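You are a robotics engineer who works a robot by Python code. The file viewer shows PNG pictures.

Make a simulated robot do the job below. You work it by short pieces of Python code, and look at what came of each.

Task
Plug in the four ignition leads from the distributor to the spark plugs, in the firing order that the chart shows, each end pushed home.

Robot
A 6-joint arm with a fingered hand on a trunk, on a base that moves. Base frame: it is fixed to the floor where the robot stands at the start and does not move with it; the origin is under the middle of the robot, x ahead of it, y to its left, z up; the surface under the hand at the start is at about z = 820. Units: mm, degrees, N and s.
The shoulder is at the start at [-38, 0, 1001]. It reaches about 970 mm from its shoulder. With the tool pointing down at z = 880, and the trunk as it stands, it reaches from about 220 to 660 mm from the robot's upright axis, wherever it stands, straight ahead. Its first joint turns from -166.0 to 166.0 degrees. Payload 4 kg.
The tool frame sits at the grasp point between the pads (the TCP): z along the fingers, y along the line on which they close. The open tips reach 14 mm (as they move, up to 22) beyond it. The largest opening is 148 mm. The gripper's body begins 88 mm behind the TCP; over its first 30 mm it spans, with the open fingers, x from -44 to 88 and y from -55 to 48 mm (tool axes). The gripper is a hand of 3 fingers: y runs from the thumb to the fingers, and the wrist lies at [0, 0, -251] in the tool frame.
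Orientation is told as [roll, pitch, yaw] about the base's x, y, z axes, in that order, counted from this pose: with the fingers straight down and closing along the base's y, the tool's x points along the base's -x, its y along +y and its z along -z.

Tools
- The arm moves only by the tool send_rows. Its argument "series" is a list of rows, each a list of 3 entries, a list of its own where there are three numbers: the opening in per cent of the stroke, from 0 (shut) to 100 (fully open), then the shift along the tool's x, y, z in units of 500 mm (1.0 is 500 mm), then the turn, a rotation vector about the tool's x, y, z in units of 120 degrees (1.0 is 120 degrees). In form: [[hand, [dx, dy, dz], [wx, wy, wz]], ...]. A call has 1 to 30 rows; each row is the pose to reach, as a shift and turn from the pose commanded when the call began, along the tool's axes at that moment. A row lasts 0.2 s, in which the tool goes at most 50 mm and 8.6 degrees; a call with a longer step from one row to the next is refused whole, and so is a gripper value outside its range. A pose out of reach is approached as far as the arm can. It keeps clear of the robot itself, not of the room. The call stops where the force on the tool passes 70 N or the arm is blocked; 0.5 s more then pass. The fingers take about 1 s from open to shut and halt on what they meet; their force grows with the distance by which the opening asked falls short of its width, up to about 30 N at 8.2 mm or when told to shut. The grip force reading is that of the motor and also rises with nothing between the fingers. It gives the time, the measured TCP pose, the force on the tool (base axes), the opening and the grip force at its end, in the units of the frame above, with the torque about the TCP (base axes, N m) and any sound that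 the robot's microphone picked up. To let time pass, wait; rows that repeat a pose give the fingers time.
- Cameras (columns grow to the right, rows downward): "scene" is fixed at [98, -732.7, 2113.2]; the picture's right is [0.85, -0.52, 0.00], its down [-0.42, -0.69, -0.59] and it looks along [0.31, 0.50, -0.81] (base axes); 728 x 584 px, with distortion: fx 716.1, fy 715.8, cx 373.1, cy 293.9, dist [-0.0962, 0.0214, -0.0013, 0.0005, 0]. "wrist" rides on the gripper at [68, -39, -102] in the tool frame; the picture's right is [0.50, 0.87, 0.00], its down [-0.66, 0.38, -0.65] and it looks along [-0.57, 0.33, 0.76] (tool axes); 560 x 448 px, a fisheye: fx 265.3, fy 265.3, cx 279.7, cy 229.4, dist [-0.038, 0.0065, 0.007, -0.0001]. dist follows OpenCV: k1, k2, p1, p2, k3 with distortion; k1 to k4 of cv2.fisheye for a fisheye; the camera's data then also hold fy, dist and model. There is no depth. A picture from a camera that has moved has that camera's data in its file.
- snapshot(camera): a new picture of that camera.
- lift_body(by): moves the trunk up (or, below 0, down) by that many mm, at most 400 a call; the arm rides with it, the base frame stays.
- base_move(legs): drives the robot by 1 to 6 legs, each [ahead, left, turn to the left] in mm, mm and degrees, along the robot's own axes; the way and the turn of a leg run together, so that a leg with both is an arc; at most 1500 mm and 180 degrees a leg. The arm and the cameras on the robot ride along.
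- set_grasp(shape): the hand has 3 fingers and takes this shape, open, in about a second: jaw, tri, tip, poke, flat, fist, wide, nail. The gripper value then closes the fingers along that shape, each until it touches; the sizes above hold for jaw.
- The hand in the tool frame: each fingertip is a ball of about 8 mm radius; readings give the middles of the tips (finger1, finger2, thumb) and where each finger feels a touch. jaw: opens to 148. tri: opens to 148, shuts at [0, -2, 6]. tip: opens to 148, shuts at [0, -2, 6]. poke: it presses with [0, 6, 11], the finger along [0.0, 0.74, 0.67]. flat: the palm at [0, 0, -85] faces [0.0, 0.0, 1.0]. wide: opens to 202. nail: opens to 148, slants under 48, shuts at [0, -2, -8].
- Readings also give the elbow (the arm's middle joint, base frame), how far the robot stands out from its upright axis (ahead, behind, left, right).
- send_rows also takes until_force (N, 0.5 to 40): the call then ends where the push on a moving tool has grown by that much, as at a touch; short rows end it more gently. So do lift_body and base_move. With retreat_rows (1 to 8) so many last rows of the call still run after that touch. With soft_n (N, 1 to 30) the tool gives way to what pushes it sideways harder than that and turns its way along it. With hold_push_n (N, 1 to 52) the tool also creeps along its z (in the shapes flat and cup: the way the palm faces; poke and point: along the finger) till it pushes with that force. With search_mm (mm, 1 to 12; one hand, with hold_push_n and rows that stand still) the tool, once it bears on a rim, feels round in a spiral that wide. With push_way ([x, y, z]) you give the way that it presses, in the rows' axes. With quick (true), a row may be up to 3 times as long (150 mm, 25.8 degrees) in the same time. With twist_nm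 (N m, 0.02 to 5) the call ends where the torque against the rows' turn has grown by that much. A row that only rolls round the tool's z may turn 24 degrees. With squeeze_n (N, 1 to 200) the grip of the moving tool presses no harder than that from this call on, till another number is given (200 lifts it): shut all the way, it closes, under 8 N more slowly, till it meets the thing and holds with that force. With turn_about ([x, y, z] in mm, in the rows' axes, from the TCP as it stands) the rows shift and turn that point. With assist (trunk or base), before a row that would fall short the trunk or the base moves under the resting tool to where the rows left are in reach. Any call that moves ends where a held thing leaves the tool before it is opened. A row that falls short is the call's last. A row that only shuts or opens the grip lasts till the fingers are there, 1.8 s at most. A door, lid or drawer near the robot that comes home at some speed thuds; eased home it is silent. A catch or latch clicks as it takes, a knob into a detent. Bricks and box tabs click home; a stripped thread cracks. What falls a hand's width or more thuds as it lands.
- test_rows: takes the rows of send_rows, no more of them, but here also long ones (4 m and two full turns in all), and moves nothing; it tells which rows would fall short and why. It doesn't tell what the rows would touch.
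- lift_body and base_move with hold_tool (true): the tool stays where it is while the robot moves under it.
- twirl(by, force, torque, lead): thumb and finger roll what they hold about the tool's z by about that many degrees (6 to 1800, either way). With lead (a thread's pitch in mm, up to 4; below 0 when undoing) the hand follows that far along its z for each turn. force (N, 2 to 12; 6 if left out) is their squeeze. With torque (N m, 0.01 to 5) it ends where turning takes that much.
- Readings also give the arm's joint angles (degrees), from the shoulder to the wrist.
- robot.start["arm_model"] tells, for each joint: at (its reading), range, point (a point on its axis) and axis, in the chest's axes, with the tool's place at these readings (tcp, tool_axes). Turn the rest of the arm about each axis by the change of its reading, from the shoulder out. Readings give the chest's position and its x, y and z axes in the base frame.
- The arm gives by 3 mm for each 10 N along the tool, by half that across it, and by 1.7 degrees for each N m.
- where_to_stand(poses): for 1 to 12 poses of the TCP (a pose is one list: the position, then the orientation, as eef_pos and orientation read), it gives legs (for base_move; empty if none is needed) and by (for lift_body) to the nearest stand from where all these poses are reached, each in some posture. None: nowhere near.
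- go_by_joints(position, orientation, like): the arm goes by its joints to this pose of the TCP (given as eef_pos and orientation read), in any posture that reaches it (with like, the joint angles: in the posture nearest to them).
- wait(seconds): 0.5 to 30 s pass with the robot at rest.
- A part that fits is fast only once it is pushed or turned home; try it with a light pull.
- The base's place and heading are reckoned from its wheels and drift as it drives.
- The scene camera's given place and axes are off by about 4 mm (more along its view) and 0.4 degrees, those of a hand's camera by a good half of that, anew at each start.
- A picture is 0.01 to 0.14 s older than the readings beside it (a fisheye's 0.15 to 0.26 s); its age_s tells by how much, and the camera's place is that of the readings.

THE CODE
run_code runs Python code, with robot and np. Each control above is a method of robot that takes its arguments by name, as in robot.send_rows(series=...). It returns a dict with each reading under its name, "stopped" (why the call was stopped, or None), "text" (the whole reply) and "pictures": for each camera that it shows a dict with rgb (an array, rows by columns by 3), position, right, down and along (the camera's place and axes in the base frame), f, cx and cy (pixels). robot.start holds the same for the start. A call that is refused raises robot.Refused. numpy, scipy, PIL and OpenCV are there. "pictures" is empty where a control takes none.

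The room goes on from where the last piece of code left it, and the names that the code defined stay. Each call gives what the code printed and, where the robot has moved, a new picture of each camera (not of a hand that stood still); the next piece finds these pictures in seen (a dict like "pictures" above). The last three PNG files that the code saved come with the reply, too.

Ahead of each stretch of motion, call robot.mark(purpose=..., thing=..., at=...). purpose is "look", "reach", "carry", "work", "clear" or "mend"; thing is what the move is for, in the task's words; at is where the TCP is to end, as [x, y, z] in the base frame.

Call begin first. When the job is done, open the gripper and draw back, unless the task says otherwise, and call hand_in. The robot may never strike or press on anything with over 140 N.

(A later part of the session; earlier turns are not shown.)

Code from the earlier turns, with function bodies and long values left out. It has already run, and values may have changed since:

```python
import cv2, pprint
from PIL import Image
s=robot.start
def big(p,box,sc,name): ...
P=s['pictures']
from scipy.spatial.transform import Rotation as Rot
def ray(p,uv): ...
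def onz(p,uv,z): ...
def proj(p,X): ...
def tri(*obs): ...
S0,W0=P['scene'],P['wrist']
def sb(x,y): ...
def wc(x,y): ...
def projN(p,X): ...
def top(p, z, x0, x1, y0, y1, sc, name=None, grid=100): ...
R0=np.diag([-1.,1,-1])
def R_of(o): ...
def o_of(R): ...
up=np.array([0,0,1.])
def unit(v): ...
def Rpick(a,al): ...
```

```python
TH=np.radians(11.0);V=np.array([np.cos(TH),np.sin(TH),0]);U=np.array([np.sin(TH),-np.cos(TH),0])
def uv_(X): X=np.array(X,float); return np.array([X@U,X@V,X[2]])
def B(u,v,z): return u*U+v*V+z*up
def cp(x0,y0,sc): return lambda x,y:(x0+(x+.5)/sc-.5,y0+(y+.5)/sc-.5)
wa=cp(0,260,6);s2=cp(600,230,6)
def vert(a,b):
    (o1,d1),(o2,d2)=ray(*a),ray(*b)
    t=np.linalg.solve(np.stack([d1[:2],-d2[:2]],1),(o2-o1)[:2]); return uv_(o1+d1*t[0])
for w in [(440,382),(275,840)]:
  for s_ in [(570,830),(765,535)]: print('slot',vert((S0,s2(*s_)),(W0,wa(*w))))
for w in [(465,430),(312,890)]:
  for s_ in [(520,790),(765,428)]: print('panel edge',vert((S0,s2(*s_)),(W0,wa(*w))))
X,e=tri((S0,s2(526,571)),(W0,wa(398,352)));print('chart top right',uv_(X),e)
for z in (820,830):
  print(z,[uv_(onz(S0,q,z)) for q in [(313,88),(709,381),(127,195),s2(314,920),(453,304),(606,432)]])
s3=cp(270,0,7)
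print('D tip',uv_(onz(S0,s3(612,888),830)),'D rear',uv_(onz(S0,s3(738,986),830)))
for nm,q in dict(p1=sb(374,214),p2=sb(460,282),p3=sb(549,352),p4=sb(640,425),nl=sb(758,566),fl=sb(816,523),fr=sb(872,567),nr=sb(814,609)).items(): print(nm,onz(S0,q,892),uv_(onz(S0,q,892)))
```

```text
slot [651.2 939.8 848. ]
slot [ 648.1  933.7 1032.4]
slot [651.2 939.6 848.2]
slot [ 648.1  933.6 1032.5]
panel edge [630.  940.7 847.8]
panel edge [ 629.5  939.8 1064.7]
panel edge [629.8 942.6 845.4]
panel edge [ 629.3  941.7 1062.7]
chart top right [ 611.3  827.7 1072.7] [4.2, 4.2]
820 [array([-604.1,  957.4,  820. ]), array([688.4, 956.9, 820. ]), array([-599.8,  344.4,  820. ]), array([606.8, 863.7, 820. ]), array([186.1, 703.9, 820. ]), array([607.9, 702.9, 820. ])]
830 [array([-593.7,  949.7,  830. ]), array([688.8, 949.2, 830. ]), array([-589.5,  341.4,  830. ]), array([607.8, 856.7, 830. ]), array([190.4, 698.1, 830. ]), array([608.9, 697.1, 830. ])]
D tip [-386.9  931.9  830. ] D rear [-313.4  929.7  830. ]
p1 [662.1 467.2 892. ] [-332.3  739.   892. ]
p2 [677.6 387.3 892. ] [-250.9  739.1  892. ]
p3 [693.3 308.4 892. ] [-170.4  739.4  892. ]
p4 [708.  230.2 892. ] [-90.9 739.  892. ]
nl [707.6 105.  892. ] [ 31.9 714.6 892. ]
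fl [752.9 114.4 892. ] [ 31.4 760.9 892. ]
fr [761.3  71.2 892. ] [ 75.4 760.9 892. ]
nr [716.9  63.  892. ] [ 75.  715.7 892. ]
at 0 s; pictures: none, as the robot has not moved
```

```python
from scipy.optimize import least_squares
AM=robot.start['arm_model']
def fk(q,st):
    Rc=np.array(st['chest axes']).T; pc=np.array(st['chest position'])
    R=np.eye(3);t=np.zeros(3);pts=[]
    for i in range(7):
        p=np.array(AM['point'][i]);pts.append(R@p+t)
        if i==2: continue
        Ri=Rot.from_rotvec(unit(AM['axis'][i])*np.radians(q[i]-AM['at'][i])).as_matrix()
        t=t+R@(p-Ri@p);R=R@Ri
    return Rc@(R@np.array(AM['tcp'])+t)+pc, Rc@R@np.array(AM['tool_axes']).T,[Rc@p+pc for p in pts]
IDX=[0,1,3,4,5,6]
def ik(pos,R,st,q0):
    lo=np.array([AM['range'][i][0] for i in IDX]);hi=np.array([AM['range'][i][1] for i in IDX])
    def full(x): q=np.zeros(7);q[IDX]=x;return q
    def f(x):
        p,Rr,_=fk(full(x),st);return np.r_[p-pos,300*Rot.from_matrix(Rr@R.T).as_rotvec()]
    r=least_squares(f,np.clip(np.array(q0)[IDX],lo+.1,hi-.1),bounds=(lo,hi));return full(r.x),round(float(np.linalg.norm(r.fun)),1)
def stand(u,v,h):
    Rz=Rot.from_euler('z',h,degrees=True).as_matrix()
    return {'chest axes':(Rz@np.array(s['chest axes']).T).T,'chest position':B(u,v,0)+Rz@(np.array(s['chest position'])-[2.8,-4.6,0])}
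def Rah(a,h,al):
    a=unit(a);h=unit(h);al=np.radians(al)
    z=a*np.cos(al)-h*np.sin(al); y=-(a*np.sin(al)+h*np.cos(al)); return np.stack([np.cross(y,z),y,z],1)
poses={'Dfetch':(B(-340,930,835),Rah(-up,-V,25)),'Dhigh':(B(-340,800,1560),Rah(-up,-V,95)),'Dhigh2':(B(200,450,1560),Rah(-up,-unit(B(370,290,0)),95)),
'Ablk':(B(-115,380,830),Rpick(-U,35)),'Bblk':(B(-235,560,830),Rpick(-U,35)),'Cblk':(B(-345,522,830),Rpick(-U,35)),'Dblk':(B(-400,450,830),Rpick(-U,35)),
'Agrey':(B(470,365,830),Rpick(U,35)),'Bgrey':(B(375,560,830),Rpick(U,35)),'Dgrey':(B(200,450,830),Rpick(U,35)),
'p1':(B(-332,739,915),Rah(-up,-V,35)),'p4':(B(-91,739,915),Rah(-up,-V,35)),'fr':(B(75,761,915),Rah(-up,-V,35)),'nl':(B(31,715,990),Rah(-up,-V,35))}
for st_ in [(-170,200,11),(-220,190,11)]:
    st=stand(*st_);print(st_)
    for n,(p,R) in poses.items():
        q,e=ik(p,R,st,[0,20,0,70,0,50,0]);print(n,q,e,'elbow',uv_(fk(q,st)[2][3]))
```

```text
(-170, 200, 11)
Dfetch [-14.5  50.6   0.   48.4 -11.9  46.1  20. ] 0.0 elbow [-253.1  497.6 1144.6]
Dhigh [-30.7   4.3   0.   49.7 -62.3  33.6  48.2] 0.0 elbow [-208.6  287.5 1352.1]
Dhigh2 [ 80.8 -22.5   0.   84.8  64.1  30.3 -45.5] 0.0 elbow [-281.4  212.9 1356.9]
Ablk [ 50.1  23.9   0.  135.1  40.3  70.9   2.5] 0.0 elbow [ -31.7  340.5 1297. ]
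Bblk [ 20.   26.3   0.  119.9  60.4  68.3  22.1] 0.0 elbow [-106.3  405.7 1275.9]
Cblk [  5.5  21.2   0.  131.6  74.5  59.   18.5] 0.0 elbow [-158.2  391.5 1295.6]
Dblk [ -3.9  16.9   0.  144.6  88.7  54.1   8.8] 0.0 elbow [-184.7  369.4 1311.9]
Agrey [  64.8   37.1    0.   107.8 -142.5   24.   -11.3] 0.0 elbow [  56.9  320.2 1249. ]
Bgrey [ 40.9  37.5   0.   98.2 -95.4  33.3 -43.5] 0.0 elbow [  -5.9  404.2 1230.3]
Dgrey [  30.3   20.9    0.   136.6 -111.5   44.4  -11.8] 0.0 elbow [ -89.6  368.2 1301.1]
p1 [-21.3  13.    0.  109.3 -49.6  20.1  62.9] 0.0 elbow [-218.7  339.7 1327.2]
p4 [ 11.7  10.1   0.  113.3  38.1  13.8 -45.4] 0.0 elbow [-153.8  329.1 1335.1]
fr [ 30.4  21.1   0.   96.8  48.9  29.1 -67.1] 0.0 elbow [ -88.6  368.8 1300.4]
nl [ 29.4   7.3   0.  104.7  41.2  32.5 -57.7] 0.0 elbow [-133.1  303.6 1344.9]
(-220, 190, 11)
Dfetch [-10.1  50.3   0.   48.7  -8.4  45.4  14. ] 0.0 elbow [-279.3  491.9 1145.3]
Dhigh [-21.8   2.2   0.   51.8 -50.3  27.6  40.5] 0.0 elbow [-244.3  270.1 1355.8]
Dhigh2 [ 80.4 -15.4   0.   79.4  66.3  29.2 -48.2] 0.0 elbow [-286.6  211.6 1365.9]
Ablk [ 53.7  27.5   0.  126.7  36.5  75.6   4.5] 0.0 elbow [ -58.2  330.8 1284.3]
Bblk [ 25.6  29.    0.  114.2  55.6  72.6  23. ] 0.0 elbow [-132.1  399.8 1264.9]
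Cblk [ 12.9  22.6   0.  128.3  67.7  62.9  19.2] 0.0 elbow [-184.7  385.2 1290.3]
Dblk [  5.7  17.5   0.  142.7  78.9  57.4  10. ] 0.0 elbow [-209.9  362.1 1309.9]
Agrey [  66.1   42.2    0.    96.7 -135.    18.9  -20.5] 0.0 elbow [  30.7  309.5 1225. ]
Bgrey [ 44.   42.4   0.   88.2 -89.6  30.7 -53. ] 0.0 elbow [ -29.9  396.  1206.6]
Dgrey [  36.2   23.8    0.   130.1 -114.3   40.8  -15.2] 0.0 elbow [-115.   360.4 1291.4]
p1 [-14.5  12.    0.  110.3 -40.9  16.1  50. ] 0.0 elbow [-253.6  328.7 1329.5]
p4 [ 17.9  13.1   0.  108.9  45.   18.3 -56.2] 0.0 elbow [-187.4  332.3 1326.5]
fr [ 34.5  26.1   0.   88.6  47.2  33.9 -67.3] 0.0 elbow [-112.1  372.2 1281.3]
nl [ 34.3  12.3   0.   97.9  42.6  37.  -61.5] 0.0 elbow [-159.   313.9 1331.8]
at 0 s; pictures: none, as the robot has not moved
```

```python
tgt=B(-200,185,0)
d=tgt[:2]-np.array([2.8,-4.6]); a=np.radians(0.3+10.7/2)
leg=[float(d[0]*np.cos(a)+d[1]*np.sin(a)),float(-d[0]*np.sin(a)+d[1]*np.cos(a)),10.7]
print(tgt,leg)
robot.mark(purpose="reach",thing="ignition lead behind the engine",at=[565,80,1152])
last=robot.base_move(legs=[leg]); print(last['text'])
```

```text
[143.4 231.6   0. ] [163.2126683140607, 221.2313633783622, 10.7]
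time_s: 2.6
eef_pos: [559.8, 114.5, 1152.7]
orientation: [0.0, 0.0, 11.0]
ft_force: [1.5, 0.2, -0.6]
wrist_torque: [0.0, 0.0, 0.04]
gripper_width: 147.7
gripper_force: 0.0
shape: jaw
fingertips: [[71.3, 41.2, 6.4], [-71.5, 41.2, 5.8], [0.2, -81.8, 6.2]]
joint angles: [30.9, 4.6, 0.0, 73.4, 5.8, 92.2, -120.2]
elbow: [233.8, 225.7, 1351.4]
trunk travel left (down, up): [-150.0, 167.0]
robot x, y, heading: [133.6, 238.8, 11.1]
stands out: [474.0, 316.0, 348.0, 296.0]
chest position: [69.6, 228.0, 1005.3]
chest axes: [[0.9627, 0.1868, -0.1959], [-0.1904, 0.9817, 0.0005], [0.1924, 0.0369, 0.9806]]
at 3 s; pictures: scene, wrist
```

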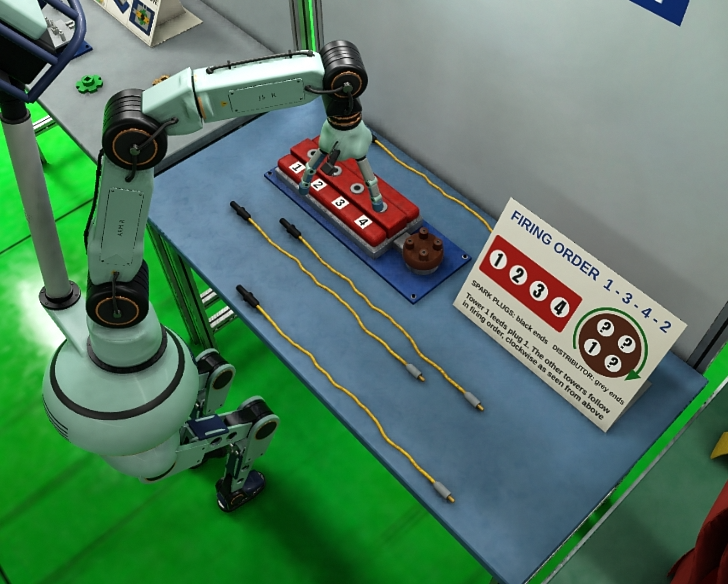

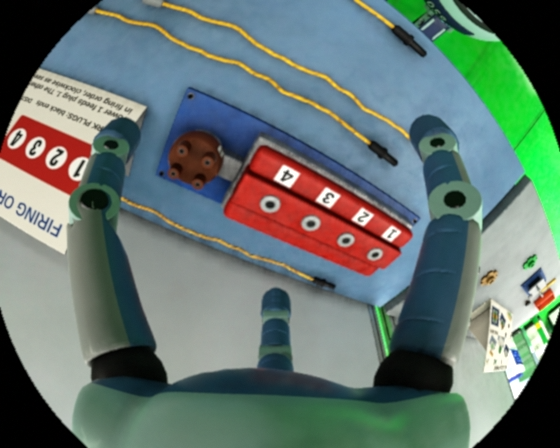

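```python
from scipy.spatial.transform import Slerp, RotationSpline
from scipy.interpolate import CubicSpline, PchipInterpolator
S1,W1=seen['scene'],seen['wrist']
big(W1,(150,80,290,220),7,'a.png')
big(W1,(230,130,430,320),5,'b.png')
big(S1,(220,190,320,260),10,'c.png')
HAND=[100.0]
def pose(r=None):
    r=r or last; return np.array(r['eef_pos'],float),R_of(r['orientation'])
def mkrows(wps,step=38,dang=6.5,start=None,ease=True,nmin=2):
    # wps: list of (pos,R,hand); smooth path from the present pose
    p0,Rr0=start or pose()
    Ps=[p0]+[np.array(w[0],float) for w in wps];Rs=[Rr0]+[w[1] for w in wps];Hs=[HAND[0]]+[w[2] for w in wps]
    t=[0]
    for i in range(1,len(Ps)):
        t.append(t[-1]+max(np.linalg.norm(Ps[i]-Ps[i-1])/step,np.degrees(Rot.from_matrix(Rs[i]@Rs[i-1].T).magnitude())/dang,1e-3))
    t=np.array(t);fp=PchipInterpolator(t,np.array(Ps));fr=Slerp(t,Rot.from_matrix(np.array(Rs)))
    n=max(int(np.ceil(t[-1]))+(1 if ease and t[-1]>2 else 0),nmin)
    while True:
        w=np.ones(n)
        if ease and n>3: w[0]=w[-1]=0.5
        ts=np.minimum(np.cumsum(w)/w.sum()*t[-1],t[-1])
        PP=fp(ts);RR=fr(ts).as_matrix()
        dp=np.linalg.norm(np.diff(np.vstack([p0,PP]),axis=0),axis=1).max()
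        Rall=np.concatenate([[Rr0],RR]);da=max(np.degrees(Rot.from_matrix(Rall[i+1]@Rall[i].T).magnitude()) for i in range(n))
        if dp<=min(49,step*1.3) and da<=min(8.4,dang*1.3): break
        n+=1
    return [(PP[i],RR[i],float(np.interp(ts[i],t,Hs))) for i in range(n)]
def torows(path,start):
    p0,Rr0=start
    return [[round(h,2),[float(x) for x in Rr0.T@(p-p0)/500],[float(x) for x in np.degrees(Rot.from_matrix(Rr0.T@R).as_rotvec())/120]] for p,R,h in path]
def brief(r):
    p,R=pose(r)
    print('t',r['time_s'],'stop:',r['stopped'],'| uvz',uv_(p),'ori',r['orientation'],'F',r['ft_force'],'T',r['wrist_torque'],'w',r['gripper_width'],'gf',r['gripper_force'],'\n  tips',r['fingertips'],'q',r['joint angles'])
    known=('time_s','eef_pos','orientation','ft_force','wrist_torque','gripper_width','gripper_force','shape','fingertips','joint angles','elbow','trunk travel','robot x','stands out','chest')
    for l in r['text'].split('\n'):
        if not l.startswith(known): print('  ',l)
def run(path,**kw):
    global last
    st=pose();k=int(np.ceil(len(path)/30));m=int(np.ceil(len(path)/k))
    for i in range(0,len(path),m):
        seg=path[i:i+m]
        last=robot.send_rows(series=torows(seg,st),**kw);HAND[0]=seg[-1][2]
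        if last['stopped']: break
        st=(seg[-1][0],seg[-1][1])
    brief(last);return last
def go(wps,step=38,dang=6.5,**kw): return run(mkrows(wps,step,dang),**kw)
def check(path,every=3):
    q=np.array(last['joint angles'])
    for i,(p,R,h) in enumerate(path):
        q,e=ik(p,R,last,q)
        if i%every==0 or i==len(path)-1 or e>0.5: print(i,uv_(p),q,e,'wrist',uv_(p-251*R[:,2]))
wb=cp(230,130,5)
```

```text
at 3 s; pictures: a.png, b.png, c.png
```

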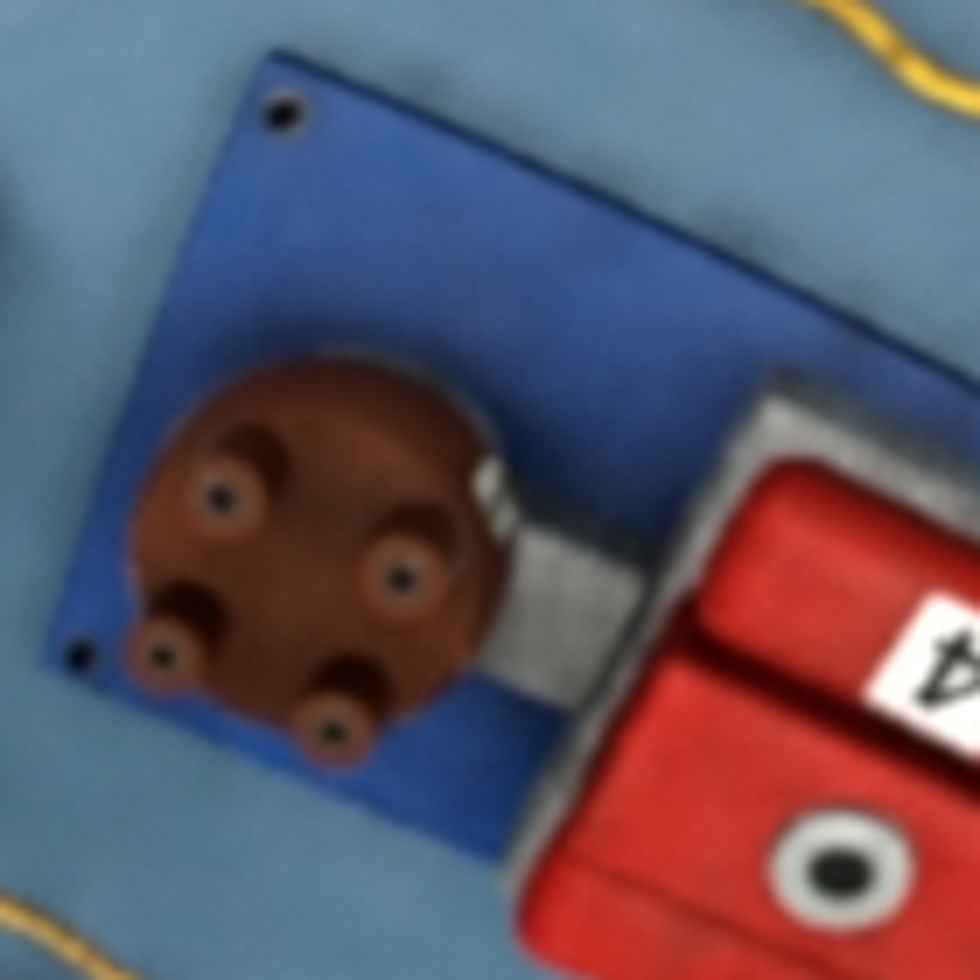

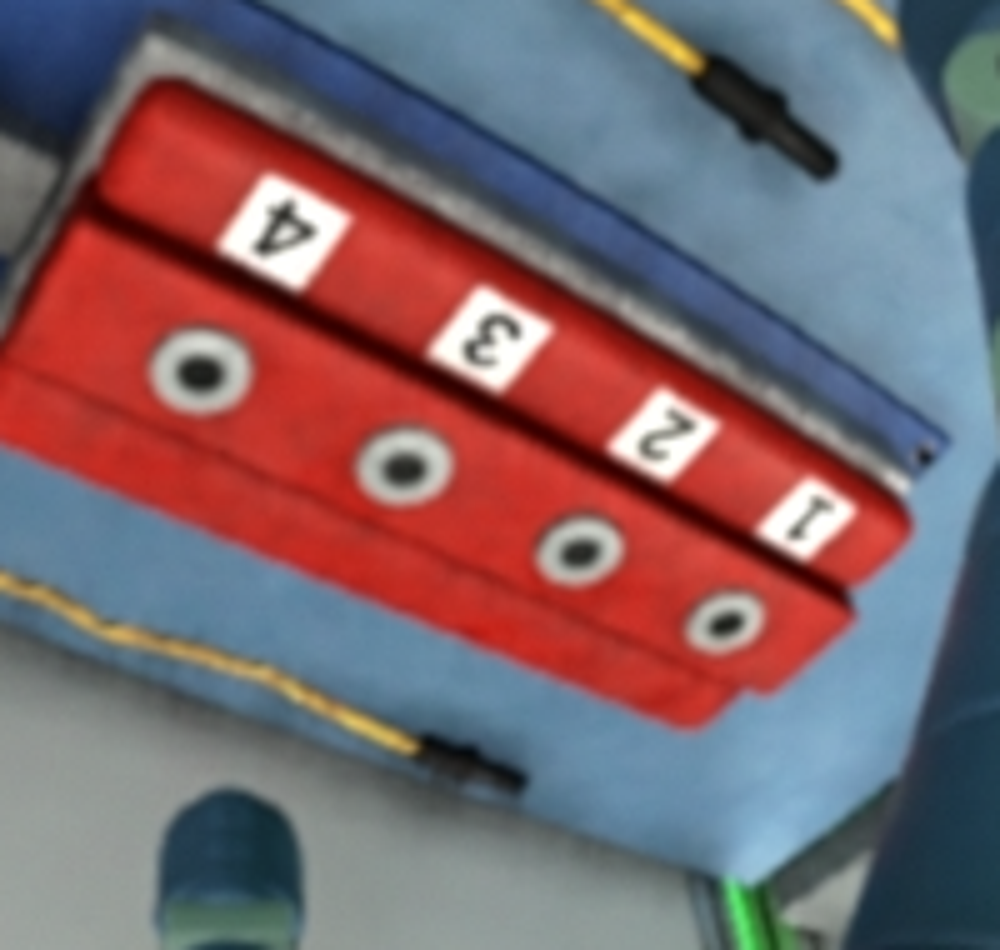

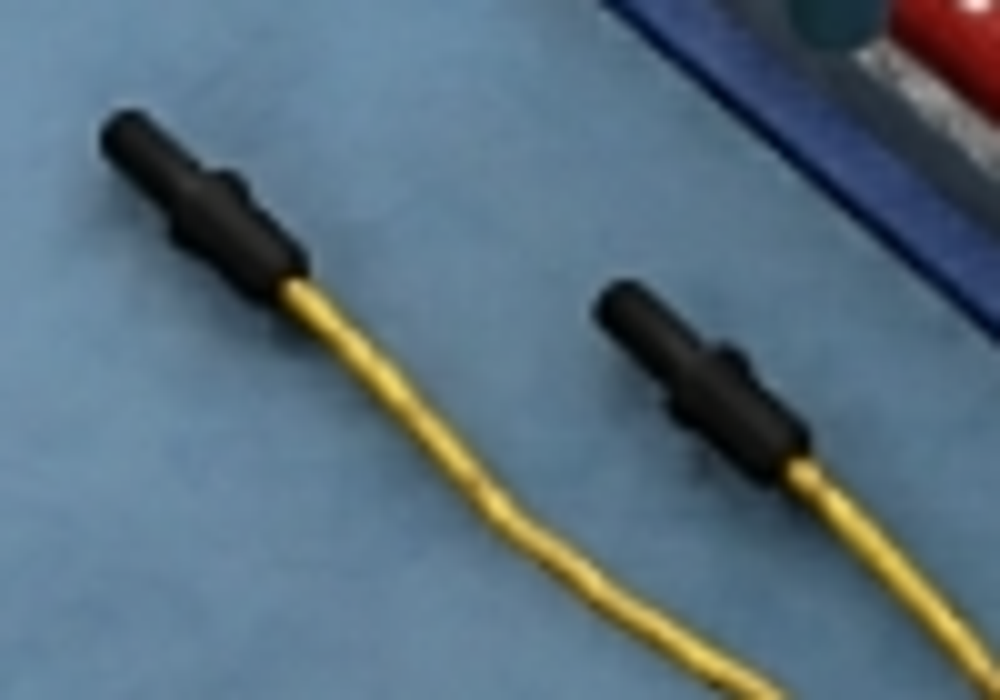

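```python
RD=Rah(-up,-V,25)
robot.mark(purpose="reach",thing="black end of the lead behind the engine",at=B(-340,925,838).tolist())
path=mkrows([(B(-300,800,1010),RD,60)])
check(path)
run(path)
```

```text
0 [ -15.4  579.  1147.9] [  29.6    4.9    0.    73.5    6.4   91.5 -116. ] 0.0 wrist [ -12.6  576.  1398.9]
3 [ -74.3  624.7 1119.4] [ 21.8   5.    0.   77.5   9.5  83.4 -91.5] 0.0 wrist [ -58.3  601.6 1368.8]
6 [-133.2  670.4 1090.9] [ 13.7   6.    0.   81.   10.5  73.1 -67. ] 0.0 wrist [-110.9  624.2 1336.6]
9 [-192.   716.2 1062.3] [  5.1   8.3   0.   82.9   8.1  62.1 -41.3] 0.0 wrist [-171.   646.5 1302.5]
12 [-250.9  761.9 1033.8] [ -3.5  12.8   0.   81.9   1.1  52.5 -12.6] 0.0 wrist [-238.6  670.6 1267.3]
15 [-300.  800. 1010.] [-10.3  18.7   0.   77.8  -8.2  48.   13.8] 0.0 wrist [-300.   693.9 1237.5]
t 6.3 stop: None | uvz [-300.2  800.  1008.6] ori [24.9, 0.2, -79.3] F [-1.4, 0.7, 0.4] T [-0.01, -0.01, 0.05] w 88.2 gf 0.1 
  tips [[44.6, 26.3, 5.6], [-45.2, 26.2, 6.0], [-0.4, -52.2, 6.2]] q [-10.1, 18.7, 0.0, 78.2, -8.0, 47.6, 13.9]
   joints allow a turn about the tool's z of: [160.0, -180.0]
at 6 s; pictures: scene, wrist
```

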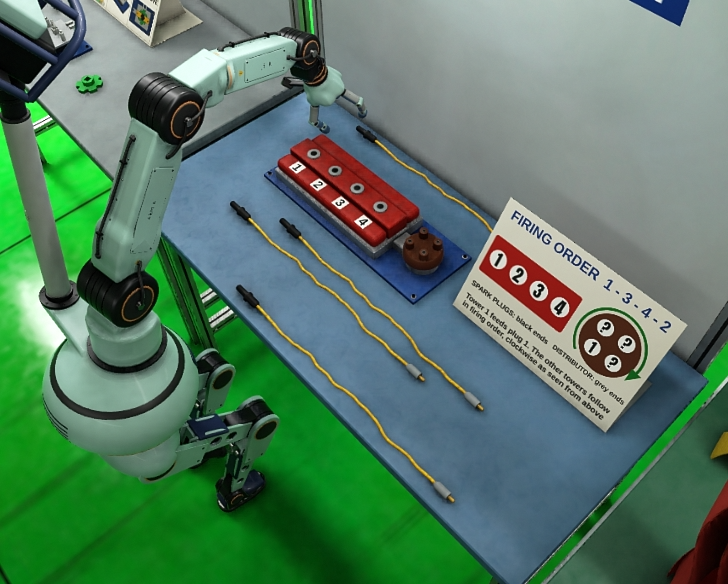

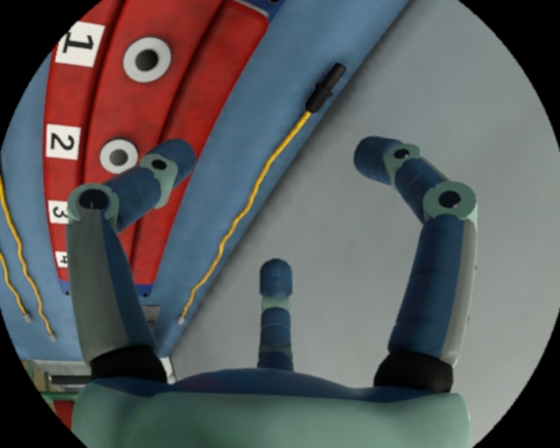

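```python
S2,W2=seen['scene'],seen['wrist']; L2=last
big(W2,(280,40,380,140),10,'a.png')
big(W2,(80,20,200,200),6,'b.png')
big(W1,(295,260,355,310),14,'c.png')
def blob(p,uv,r=6,dark=True,fr=0.5):
    # centroid of the dark spot near uv
    g=p['rgb'].astype(float).mean(2) 
    u,v=uv
    for it in range(3):
        x0,y0=int(round(u))-r-1,int(round(v))-r-1
        w=g[y0:y0+2*r+3,x0:x0+2*r+3];yy,xx=np.mgrid[y0:y0+2*r+3,x0:x0+2*r+3]
        m=np.hypot(xx-u,yy-v)<=r
        lo,hi=w[m].min(),np.percentile(w[m],75);th=lo+fr*(hi-lo)
        ww=np.clip(th-w,0,None)*m;u,v=(ww*xx).sum()/ww.sum(),(ww*yy).sum()/ww.sum()
    return (u,v)
wa1=cp(150,80,7)
OBS={'p1':[(W1,blob(W1,wb(726,623),5)),(W2,blob(W2,(147,60),16))],'p2':[(W1,blob(W1,wb(580,551),6)),(W2,blob(W2,(119,157),13))],
'p3':[(W1,blob(W1,wb(404,468),7))],'p4':[(W1,blob(W1,wb(200,372),7))],
'nl':[(W1,blob(W1,wa1(401,578),3))],'nr':[(W1,blob(W1,wa1(220,497),3))],'fr':[(W1,blob(W1,wa1(162,656),3))],'fl':[(W1,blob(W1,wa1(333,733),3))]}
SO={k:blob(S1 if k in('nl','fl','fr','nr') else S2,q,2 if k in('nl','fl','fr','nr') else 4) for k,q in dict(p1=sb(374,214),p2=sb(460,282),p3=sb(549,352),p4=sb(640,425),nl=sb(758,566),fl=sb(816,523),fr=sb(872,567),nr=sb(814,609)).items()}
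for k,o in OBS.items():
    if len(o)>1: X,e=tri(*o);print(k,'ww',uv_(X),e)
    X,e=tri(*o,(S2,SO[k]));print(k,'ws',uv_(X),e)
```

```text
p1 ww [-323.7  729.6  896.5] [3.1, 3.1]
p1 ws [-323.7  730.8  899.4] [3.0, 4.5, 3.8]
p2 ww [-240.8  728.8  897.5] [2.9, 2.9]
p2 ws [-241.9  730.   900.4] [3.2, 4.2, 3.9]
p3 ws [-141.3  712.5  931. ] [1.8, 1.8]
p4 ws [-70.5 719.1 920.5] [1.9, 1.9]
nl ws [ 44.4 700.5 915. ] [1.6, 1.6]
nr ws [ 87.4 700.9 914.2] [1.9, 1.9]
fr ws [ 87.5 744.  914.5] [2.2, 2.2]
fl ws [ 44.3 744.4 914.3] [2.0, 2.0]
at 6 s; pictures: a.png, b.png, c.png
```

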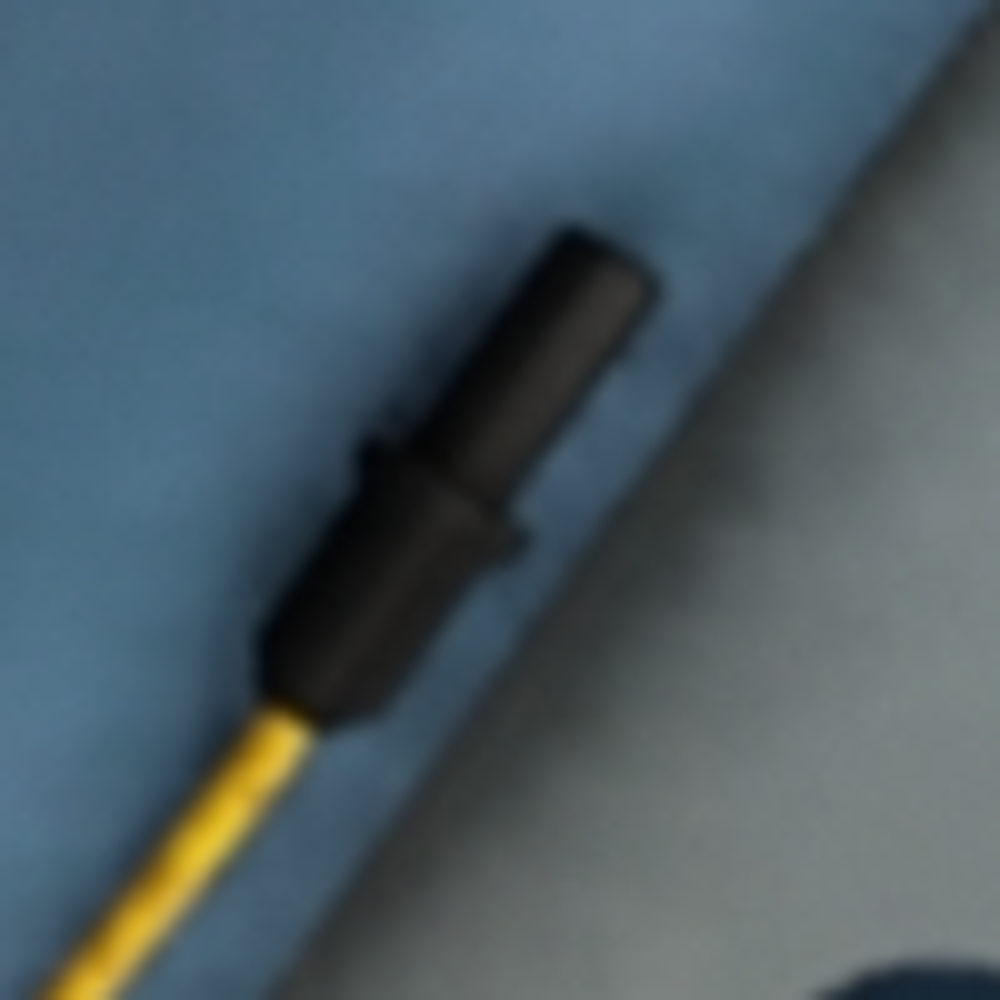

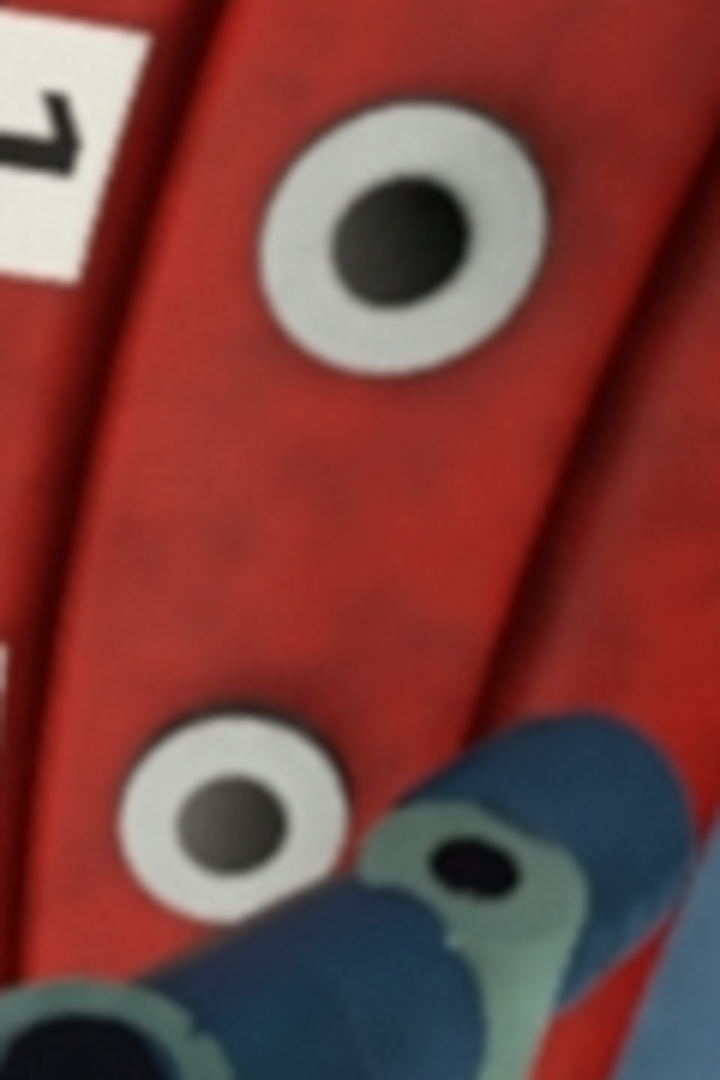

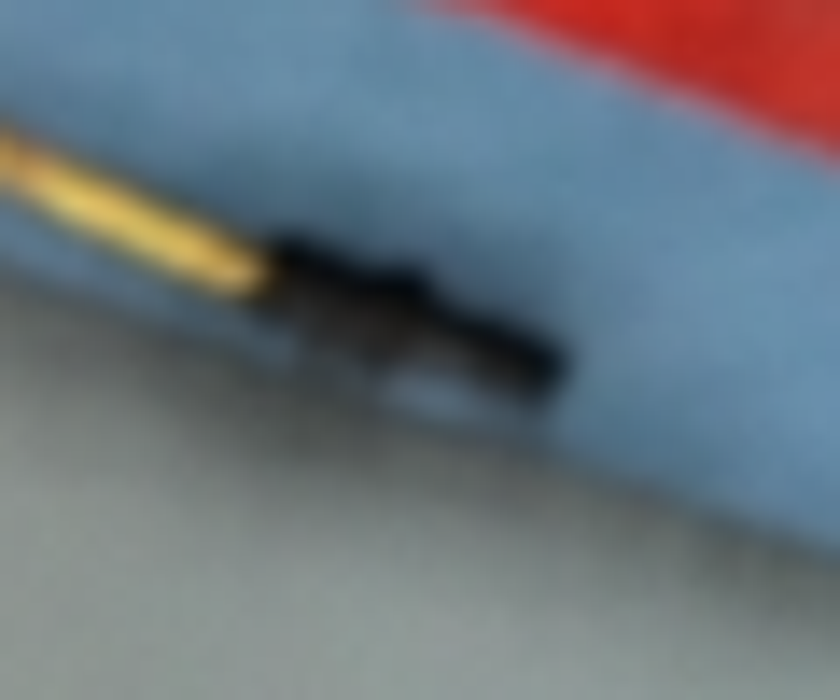

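```python
a2=cp(280,40,10);c1=cp(295,260,14)
for n,q2,q1 in [('tip',(617,255),(560,382)),('flange',(442,488),(400,322)),('rear',(292,712),(262,280))]:
    X,e=tri((W2,a2(*q2)),(W1,c1(*q1)));print(n,uv_(X),e,uv_(onz(W2,a2(*q2),830)))
for q in [(990,5),(640,480),(280,990)]: print('edge',uv_(onz(W2,a2(*q),820)))
for q in [(0,272),(560,450),(840,555)]: print('edge W1',uv_(onz(W1,c1(*q),820)))
for n,qa,qb in [('stem',(490,320),(595,390)),('flange',(362,440),(525,542)),('body',(300,575),(435,640)),('cable',(150,860),(205,895))]:
    print(n,np.linalg.norm(onz(W2,a2(*qa),830)-onz(W2,a2(*qb),830)))
# finger joints in the tool frame, from their planes
def toolcam(p,r):
    pos,R=pose(r);q=dict(p);q['position']=R.T@(np.array(p['position'])-pos)
    for k in('right','down','along'): q[k]=R.T@np.array(p[k])
    return q
T2=toolcam(W2,L2);print({k:np.round(T2[k],4).tolist() for k in('position','right','down','along')})
for n,q in dict(knuckle=(93,200),dip=(158,165),base=(125,360)).items():
    o,d=ray(T2,q);print('thumb',n,o+d*(8-o[0])/d[0])
for t in L2['fingertips']: print(proj(T2,t))
im=cv2.resize(W2['rgb'],None,fx=2.5,fy=2.5,interpolation=cv2.INTER_CUBIC)
for t in L2['fingertips']:
    c=proj(T2,t);dist=np.linalg.norm(np.array(t)-T2['position']);cv2.circle(im,tuple(int(round((x+.5)*2.5-.5)) for x in c),int(8/dist*265*2.5),(255,0,0),1)
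Image.fromarray(im).save('a.png')
```

```text
tip [-384.6  929.4  823.6] [1.5, 1.5] [-384.4  922.6  830. ]
flange [-346.4  930.8  820.6] [2.0, 2.0] [-347.7  921.   830. ]
rear [-311.7  928.2  824.7] [2.3, 2.3] [-313.5  921.3  830. ]
edge [-444.4  954.9  820. ]
edge [-361.5  954.2  820. ]
edge [-274.7  953.6  820. ]
edge W1 [-271.3  958.   820. ]
edge W1 [-403.5  953.4  820. ]
edge W1 [-485.9  956.7  820. ]
stem 18.681999879572096
flange 28.77095613812738
body 22.490468958513546
cable 10.347513935634979
{'position': [68.149, -37.6807, -103.0022], 'right': [0.4992, 0.8665, -0.0011], 'down': [-0.6568, 0.3775, -0.6528], 'along': [-0.5651, 0.3266, 0.7576]}
thumb knuckle [  8.  -69.6 -47. ]
thumb dip [  8.  -58.1 -15.5]
thumb base [  8.  -41.5 -87.8]
[372.1 163.1]
[277.6 272.4]
[181.1 162.7]
at 6 s; pictures: a.png
```

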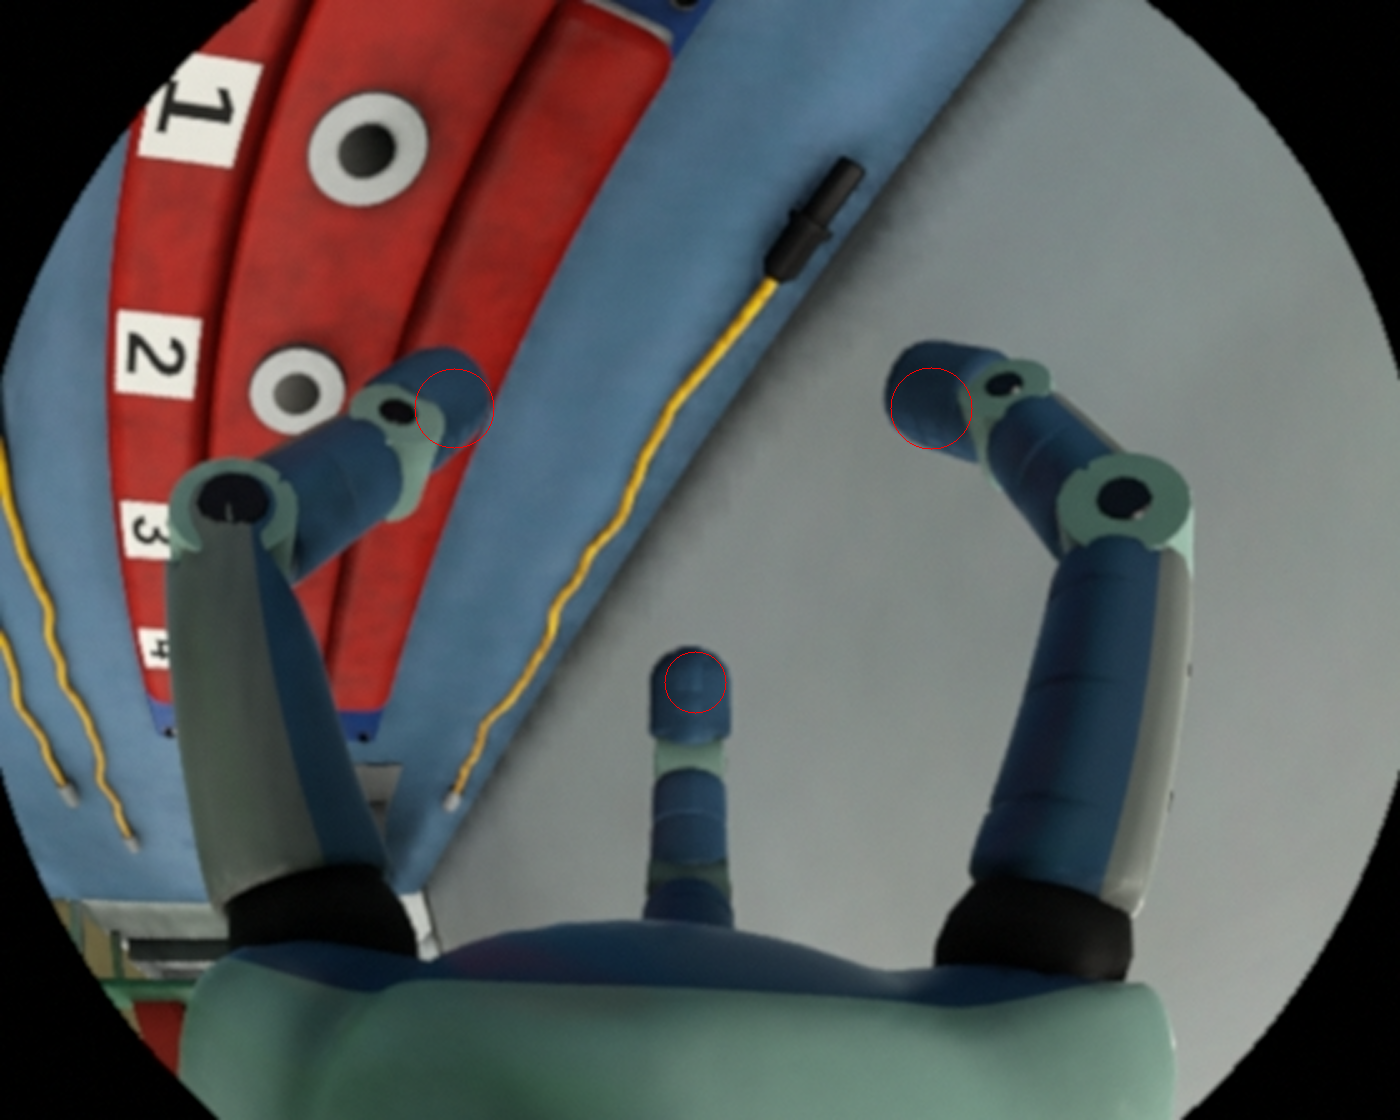

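```python
for b in (15,18,21):
    r=robot.test_rows(series=torows([(B(-340,928,846),Rah(-up,-V,b),34)],pose()));print(b,r['text'][:400]);print(ik(B(-340,928,846),Rah(-up,-V,b),last,last['joint angles']))
RD=Rah(-up,-V,21)
go([(B(-338,900,892),RD,34)])
```

```text
15 would fall short: row 1 (row 1: the arm is stretched; short by 18.0 mm and 1.0 degrees; the last pose is in reach with the trunk moved by 100.0 mm; with assist the robot looks for a place from which the rows are in reach)
fingertips at the last pose, as now bent (base frame): [[863.0, 560.0, 848.0], [881.0, 472.0, 849.0], [798.0, 501.0, 828.0]]
(array([-10.7,  66.4,   0. ,  12.1,  -4.9,  74.3,  10.8]), 11.3)
18 every row is in reach
fingertips at the last pose, as now bent (base frame): [[863.0, 560.0, 850.0], [881.0, 472.0, 850.0], [799.0, 501.0, 826.0]]
(array([-10.8,  66.5,   0. ,  12.1,  -5.5,  72.5,  11.1]), 1.5)
21 every row is in reach
fingertips at the last pose, as now bent (base frame): [[863.0, 560.0, 851.0], [881.0, 472.0, 851.0], [800.0, 502.0, 823.0]]
(array([-11. ,  57.2,   0. ,  31.8,  -6.8,  59.3,  12.8]), 0.0)
t 8.0 stop: None | uvz [-337.7  899.6  894. ] ori [21.1, -0.1, -79.0] F [0.2, 0.0, 0.9] T [-0.01, 0.04, 0.03] w 51.0 gf 0.1 
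  tips [[27.8, 15.7, 5.0], [-28.4, 16.0, 5.8], [-0.6, -33.1, 6.3]] q [-11.5, 45.8, 0.0, 46.9, -7.7, 55.7, 14.0]
   joints allow a turn about the tool's z of: [160.0, -180.0]
at 8 s; pictures: scene, wrist
```

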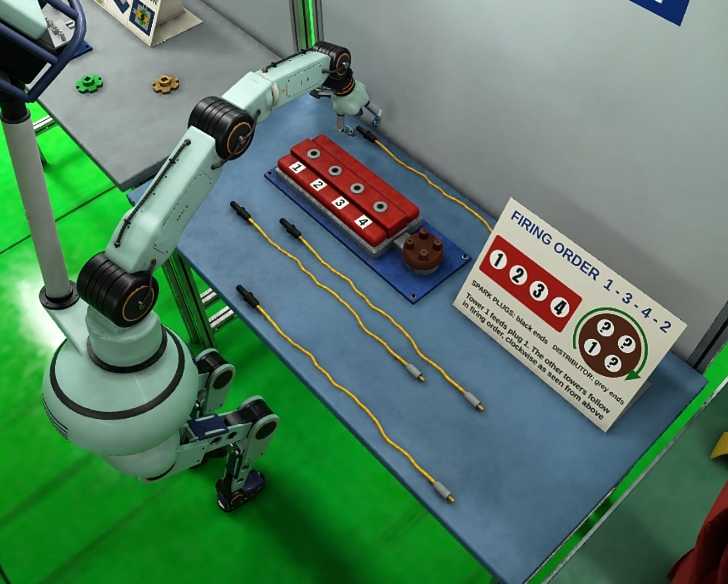

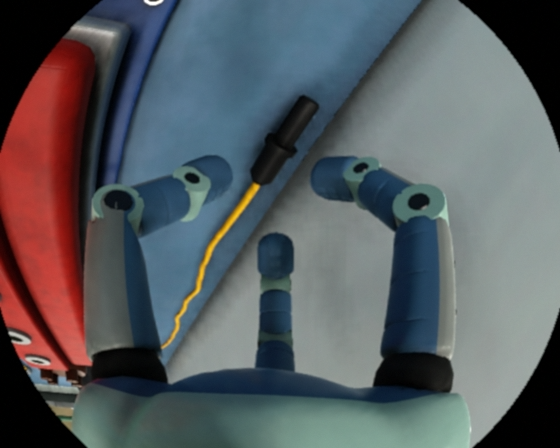

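```python
S3,W3=seen['scene'],seen['wrist']; L3=last
big(W3,(230,80,350,200),9,'a.png')
big(S3,(320,70,420,170),10,'b.png')
T3=toolcam(W3,L3);print({k:np.round(T3[k],4).tolist() for k in('position','right','down','along')})
for n,q in dict(knuckle=(117,201),dip=(192,178)).items():
    o,d=ray(T3,q);print('thumb',n,o+d*(8-o[0])/d[0])
```

```text
{'position': [69.068, -38.2807, -102.2576], 'right': [0.5018, 0.865, -0.0018], 'down': [-0.654, 0.378, -0.6553], 'along': [-0.5662, 0.3301, 0.7552]}
thumb knuckle [  8.  -62.9 -41.7]
thumb dip [  8.  -43.3 -12.8]
at 8 s; pictures: a.png, b.png
```

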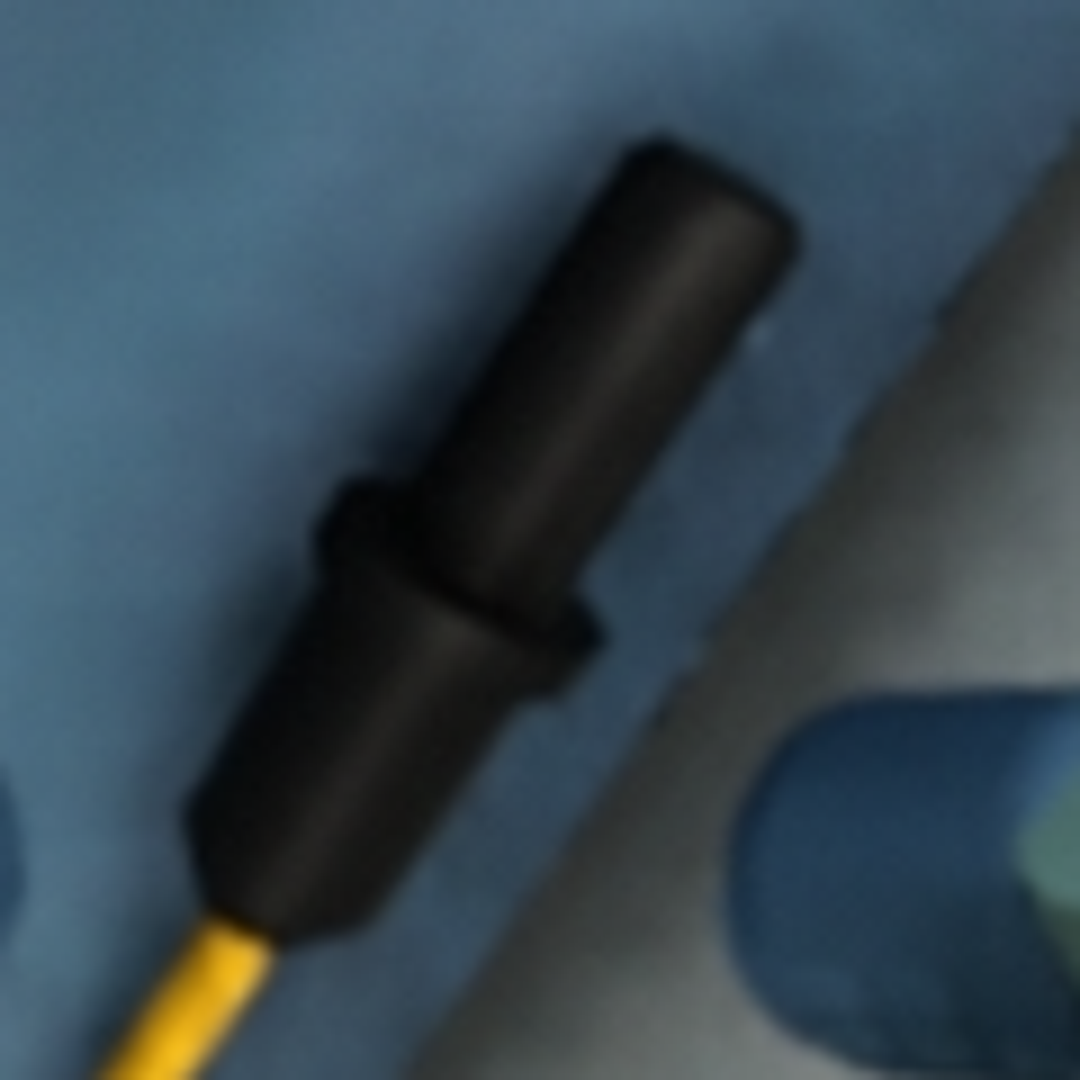

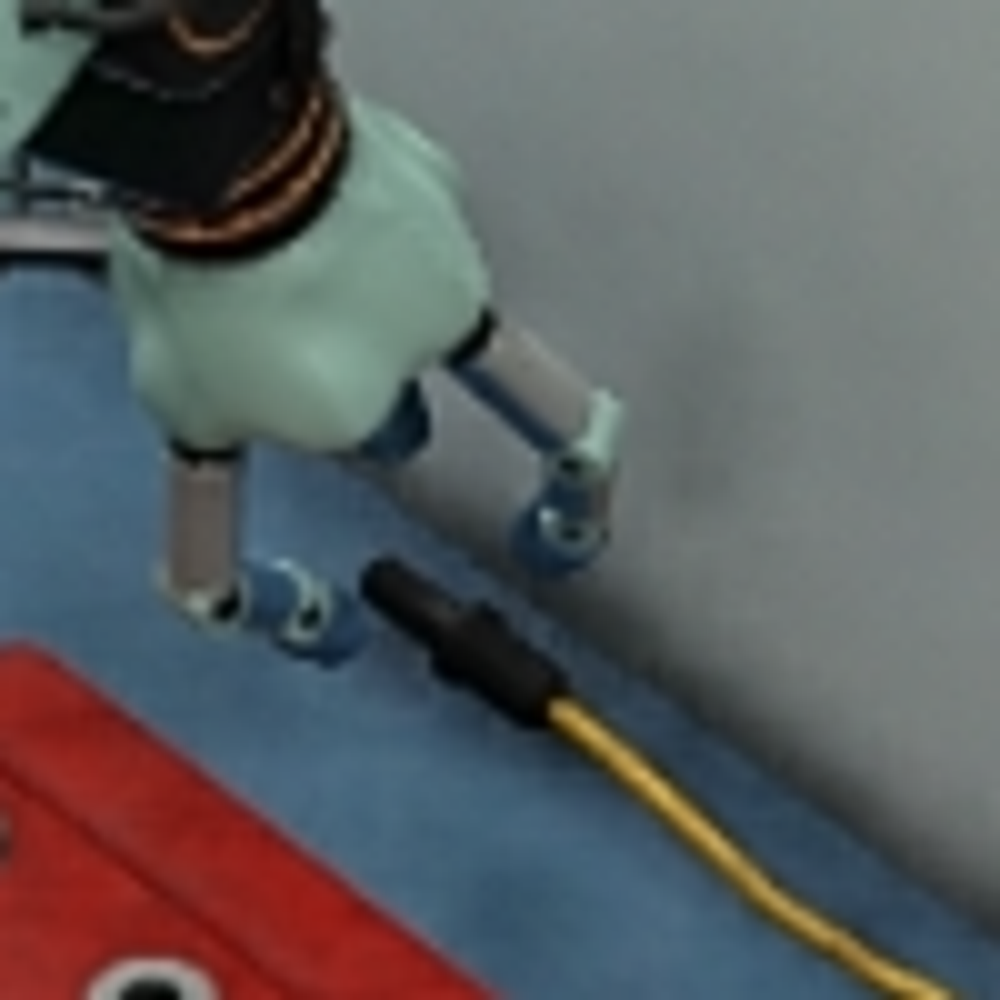

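```python
a3=cp(230,80,9)
for n,q3,q2,q1 in [('tip',(718,200),(613,262),(555,380)),('flange',(450,605),(442,492),(400,322)),('rear',(250,915),(295,708),(265,282))]:
    X,e=tri((W3,a3(*q3)),(W2,a2(*q2)),(W1,c1(*q1)));print(n,uv_(X),e,uv_(onz(W3,a3(*q3),830)))
    X,e=tri((W3,a3(*q3)),(W2,a2(*q2)));print('   ',uv_(X),e)
for q in [(1078,130),(700,650),(410,1070)]: print('edge',uv_(onz(W3,a3(*q),820)))
for n,qa,qb in [('stem',(525,300),(700,415)),('flange',(318,520),(600,650)),('body',(245,720),(450,810)),('cable',(150,1000),(215,1035))]:
    print(n,np.linalg.norm(onz(W3,a3(*qa),830)-onz(W3,a3(*qb),830)))
```

```text
tip [-382.1  927.1  825.1] [1.6, 1.6, 2.1] [-382.3  922.2  830. ]
    [-383.1  919.2  834.5] [0.1, 0.1]
flange [-343.8  926.6  825. ] [2.1, 3.1, 2.3] [-344.1  922.3  830. ]
    [-347.6  916.8  837.1] [0.8, 0.8]
rear [-311.1  925.2  827.4] [1.8, 2.7, 2.9] [-311.8  922.   830. ]
    [-314.8  918.7  834.2] [0.5, 0.5]
edge [-400.9  953.3  820. ]
edge [-344.   953.2  820. ]
edge [-292.3  953.6  820. ]
stem 18.60182427183484
flange 28.30962659888304
body 21.33475109555584
cable 7.8365331407939625
at 8 s; pictures: none, as the robot has not moved
```

```python
RD=Rah(-up,-V,19)
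p1=mkrows([(B(-342,921,866),RD,30),(B(-343,923,838),RD,30)],step=8)
run(p1,until_force=3)
```

```text
t 11.2 stop: stopped in row 9: the force on the tool changed by as much as was asked; the commanded pose now lies on the row's line, as far along as the tool got | uvz [-345.4  923.3  844.7] ori [19.1, -0.1, -78.5] F [0.3, -0.4, 0.8] T [-0.04, 0.02, -0.02] w 43.9 gf 0.0 
  tips [[25.9, 14.3, 5.9], [-26.1, 15.3, 6.4], [0.4, -30.3, 5.8]] q [-11.2, 58.4, 0.0, 29.1, -6.3, 62.7, 12.1]
   touch: [-, -, [1.1, -32.0, 14.7]]
   joints allow a turn about the tool's z of: [160.0, -180.0]
   stopped in row 9: the force on the tool changed by as much as was asked; the commanded pose now lies on the row's line, as far along as the tool got
at 11 s; pictures: scene, wrist
```

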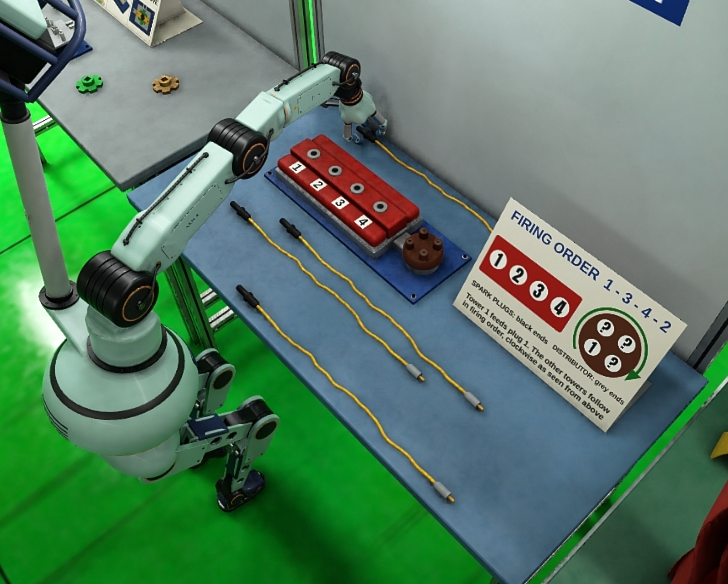

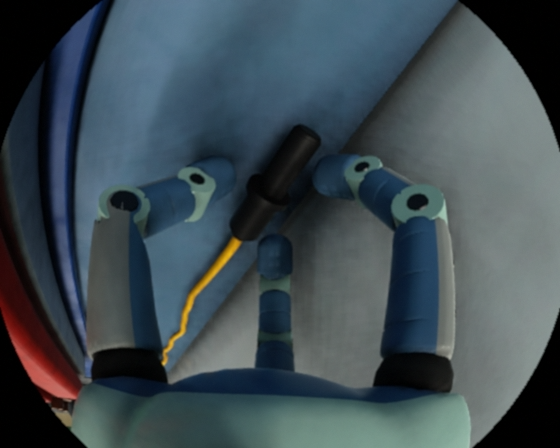

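```python
p,R=pose()
run([(p-up*1.0+U*1,R,24),(p-up*2.5+U*1.5,R,16),(p-up*3+U*1.5,R,0),(p-up*3+U*1.5,R,0),(p-up*3+U*1.5,R,0)],squeeze_n=15)
```

```text
t 13.1 stop: None | uvz [-340.7  922.8  841.5] ori [19.1, -0.2, -78.5] F [-0.6, 0.3, 0.1] T [0.02, 0.02, 0.03] w 25.4 gf 15.0 
  tips [[9.1, 7.7, 2.2], [-10.0, 9.0, 2.8], [-0.2, -20.2, 4.9]] q [-11.0, 57.9, 0.0, 30.6, -6.3, 61.7, 12.0]
   mean force: [-0.06, 0.25, -0.24]
   touch: [[6.4, 4.0, 7.2], [-9.7, 3.7, 10.6], [-0.2, -14.9, 6.7]]
   joints allow a turn about the tool's z of: [160.0, -180.0]
at 13 s; pictures: scene, wrist
```

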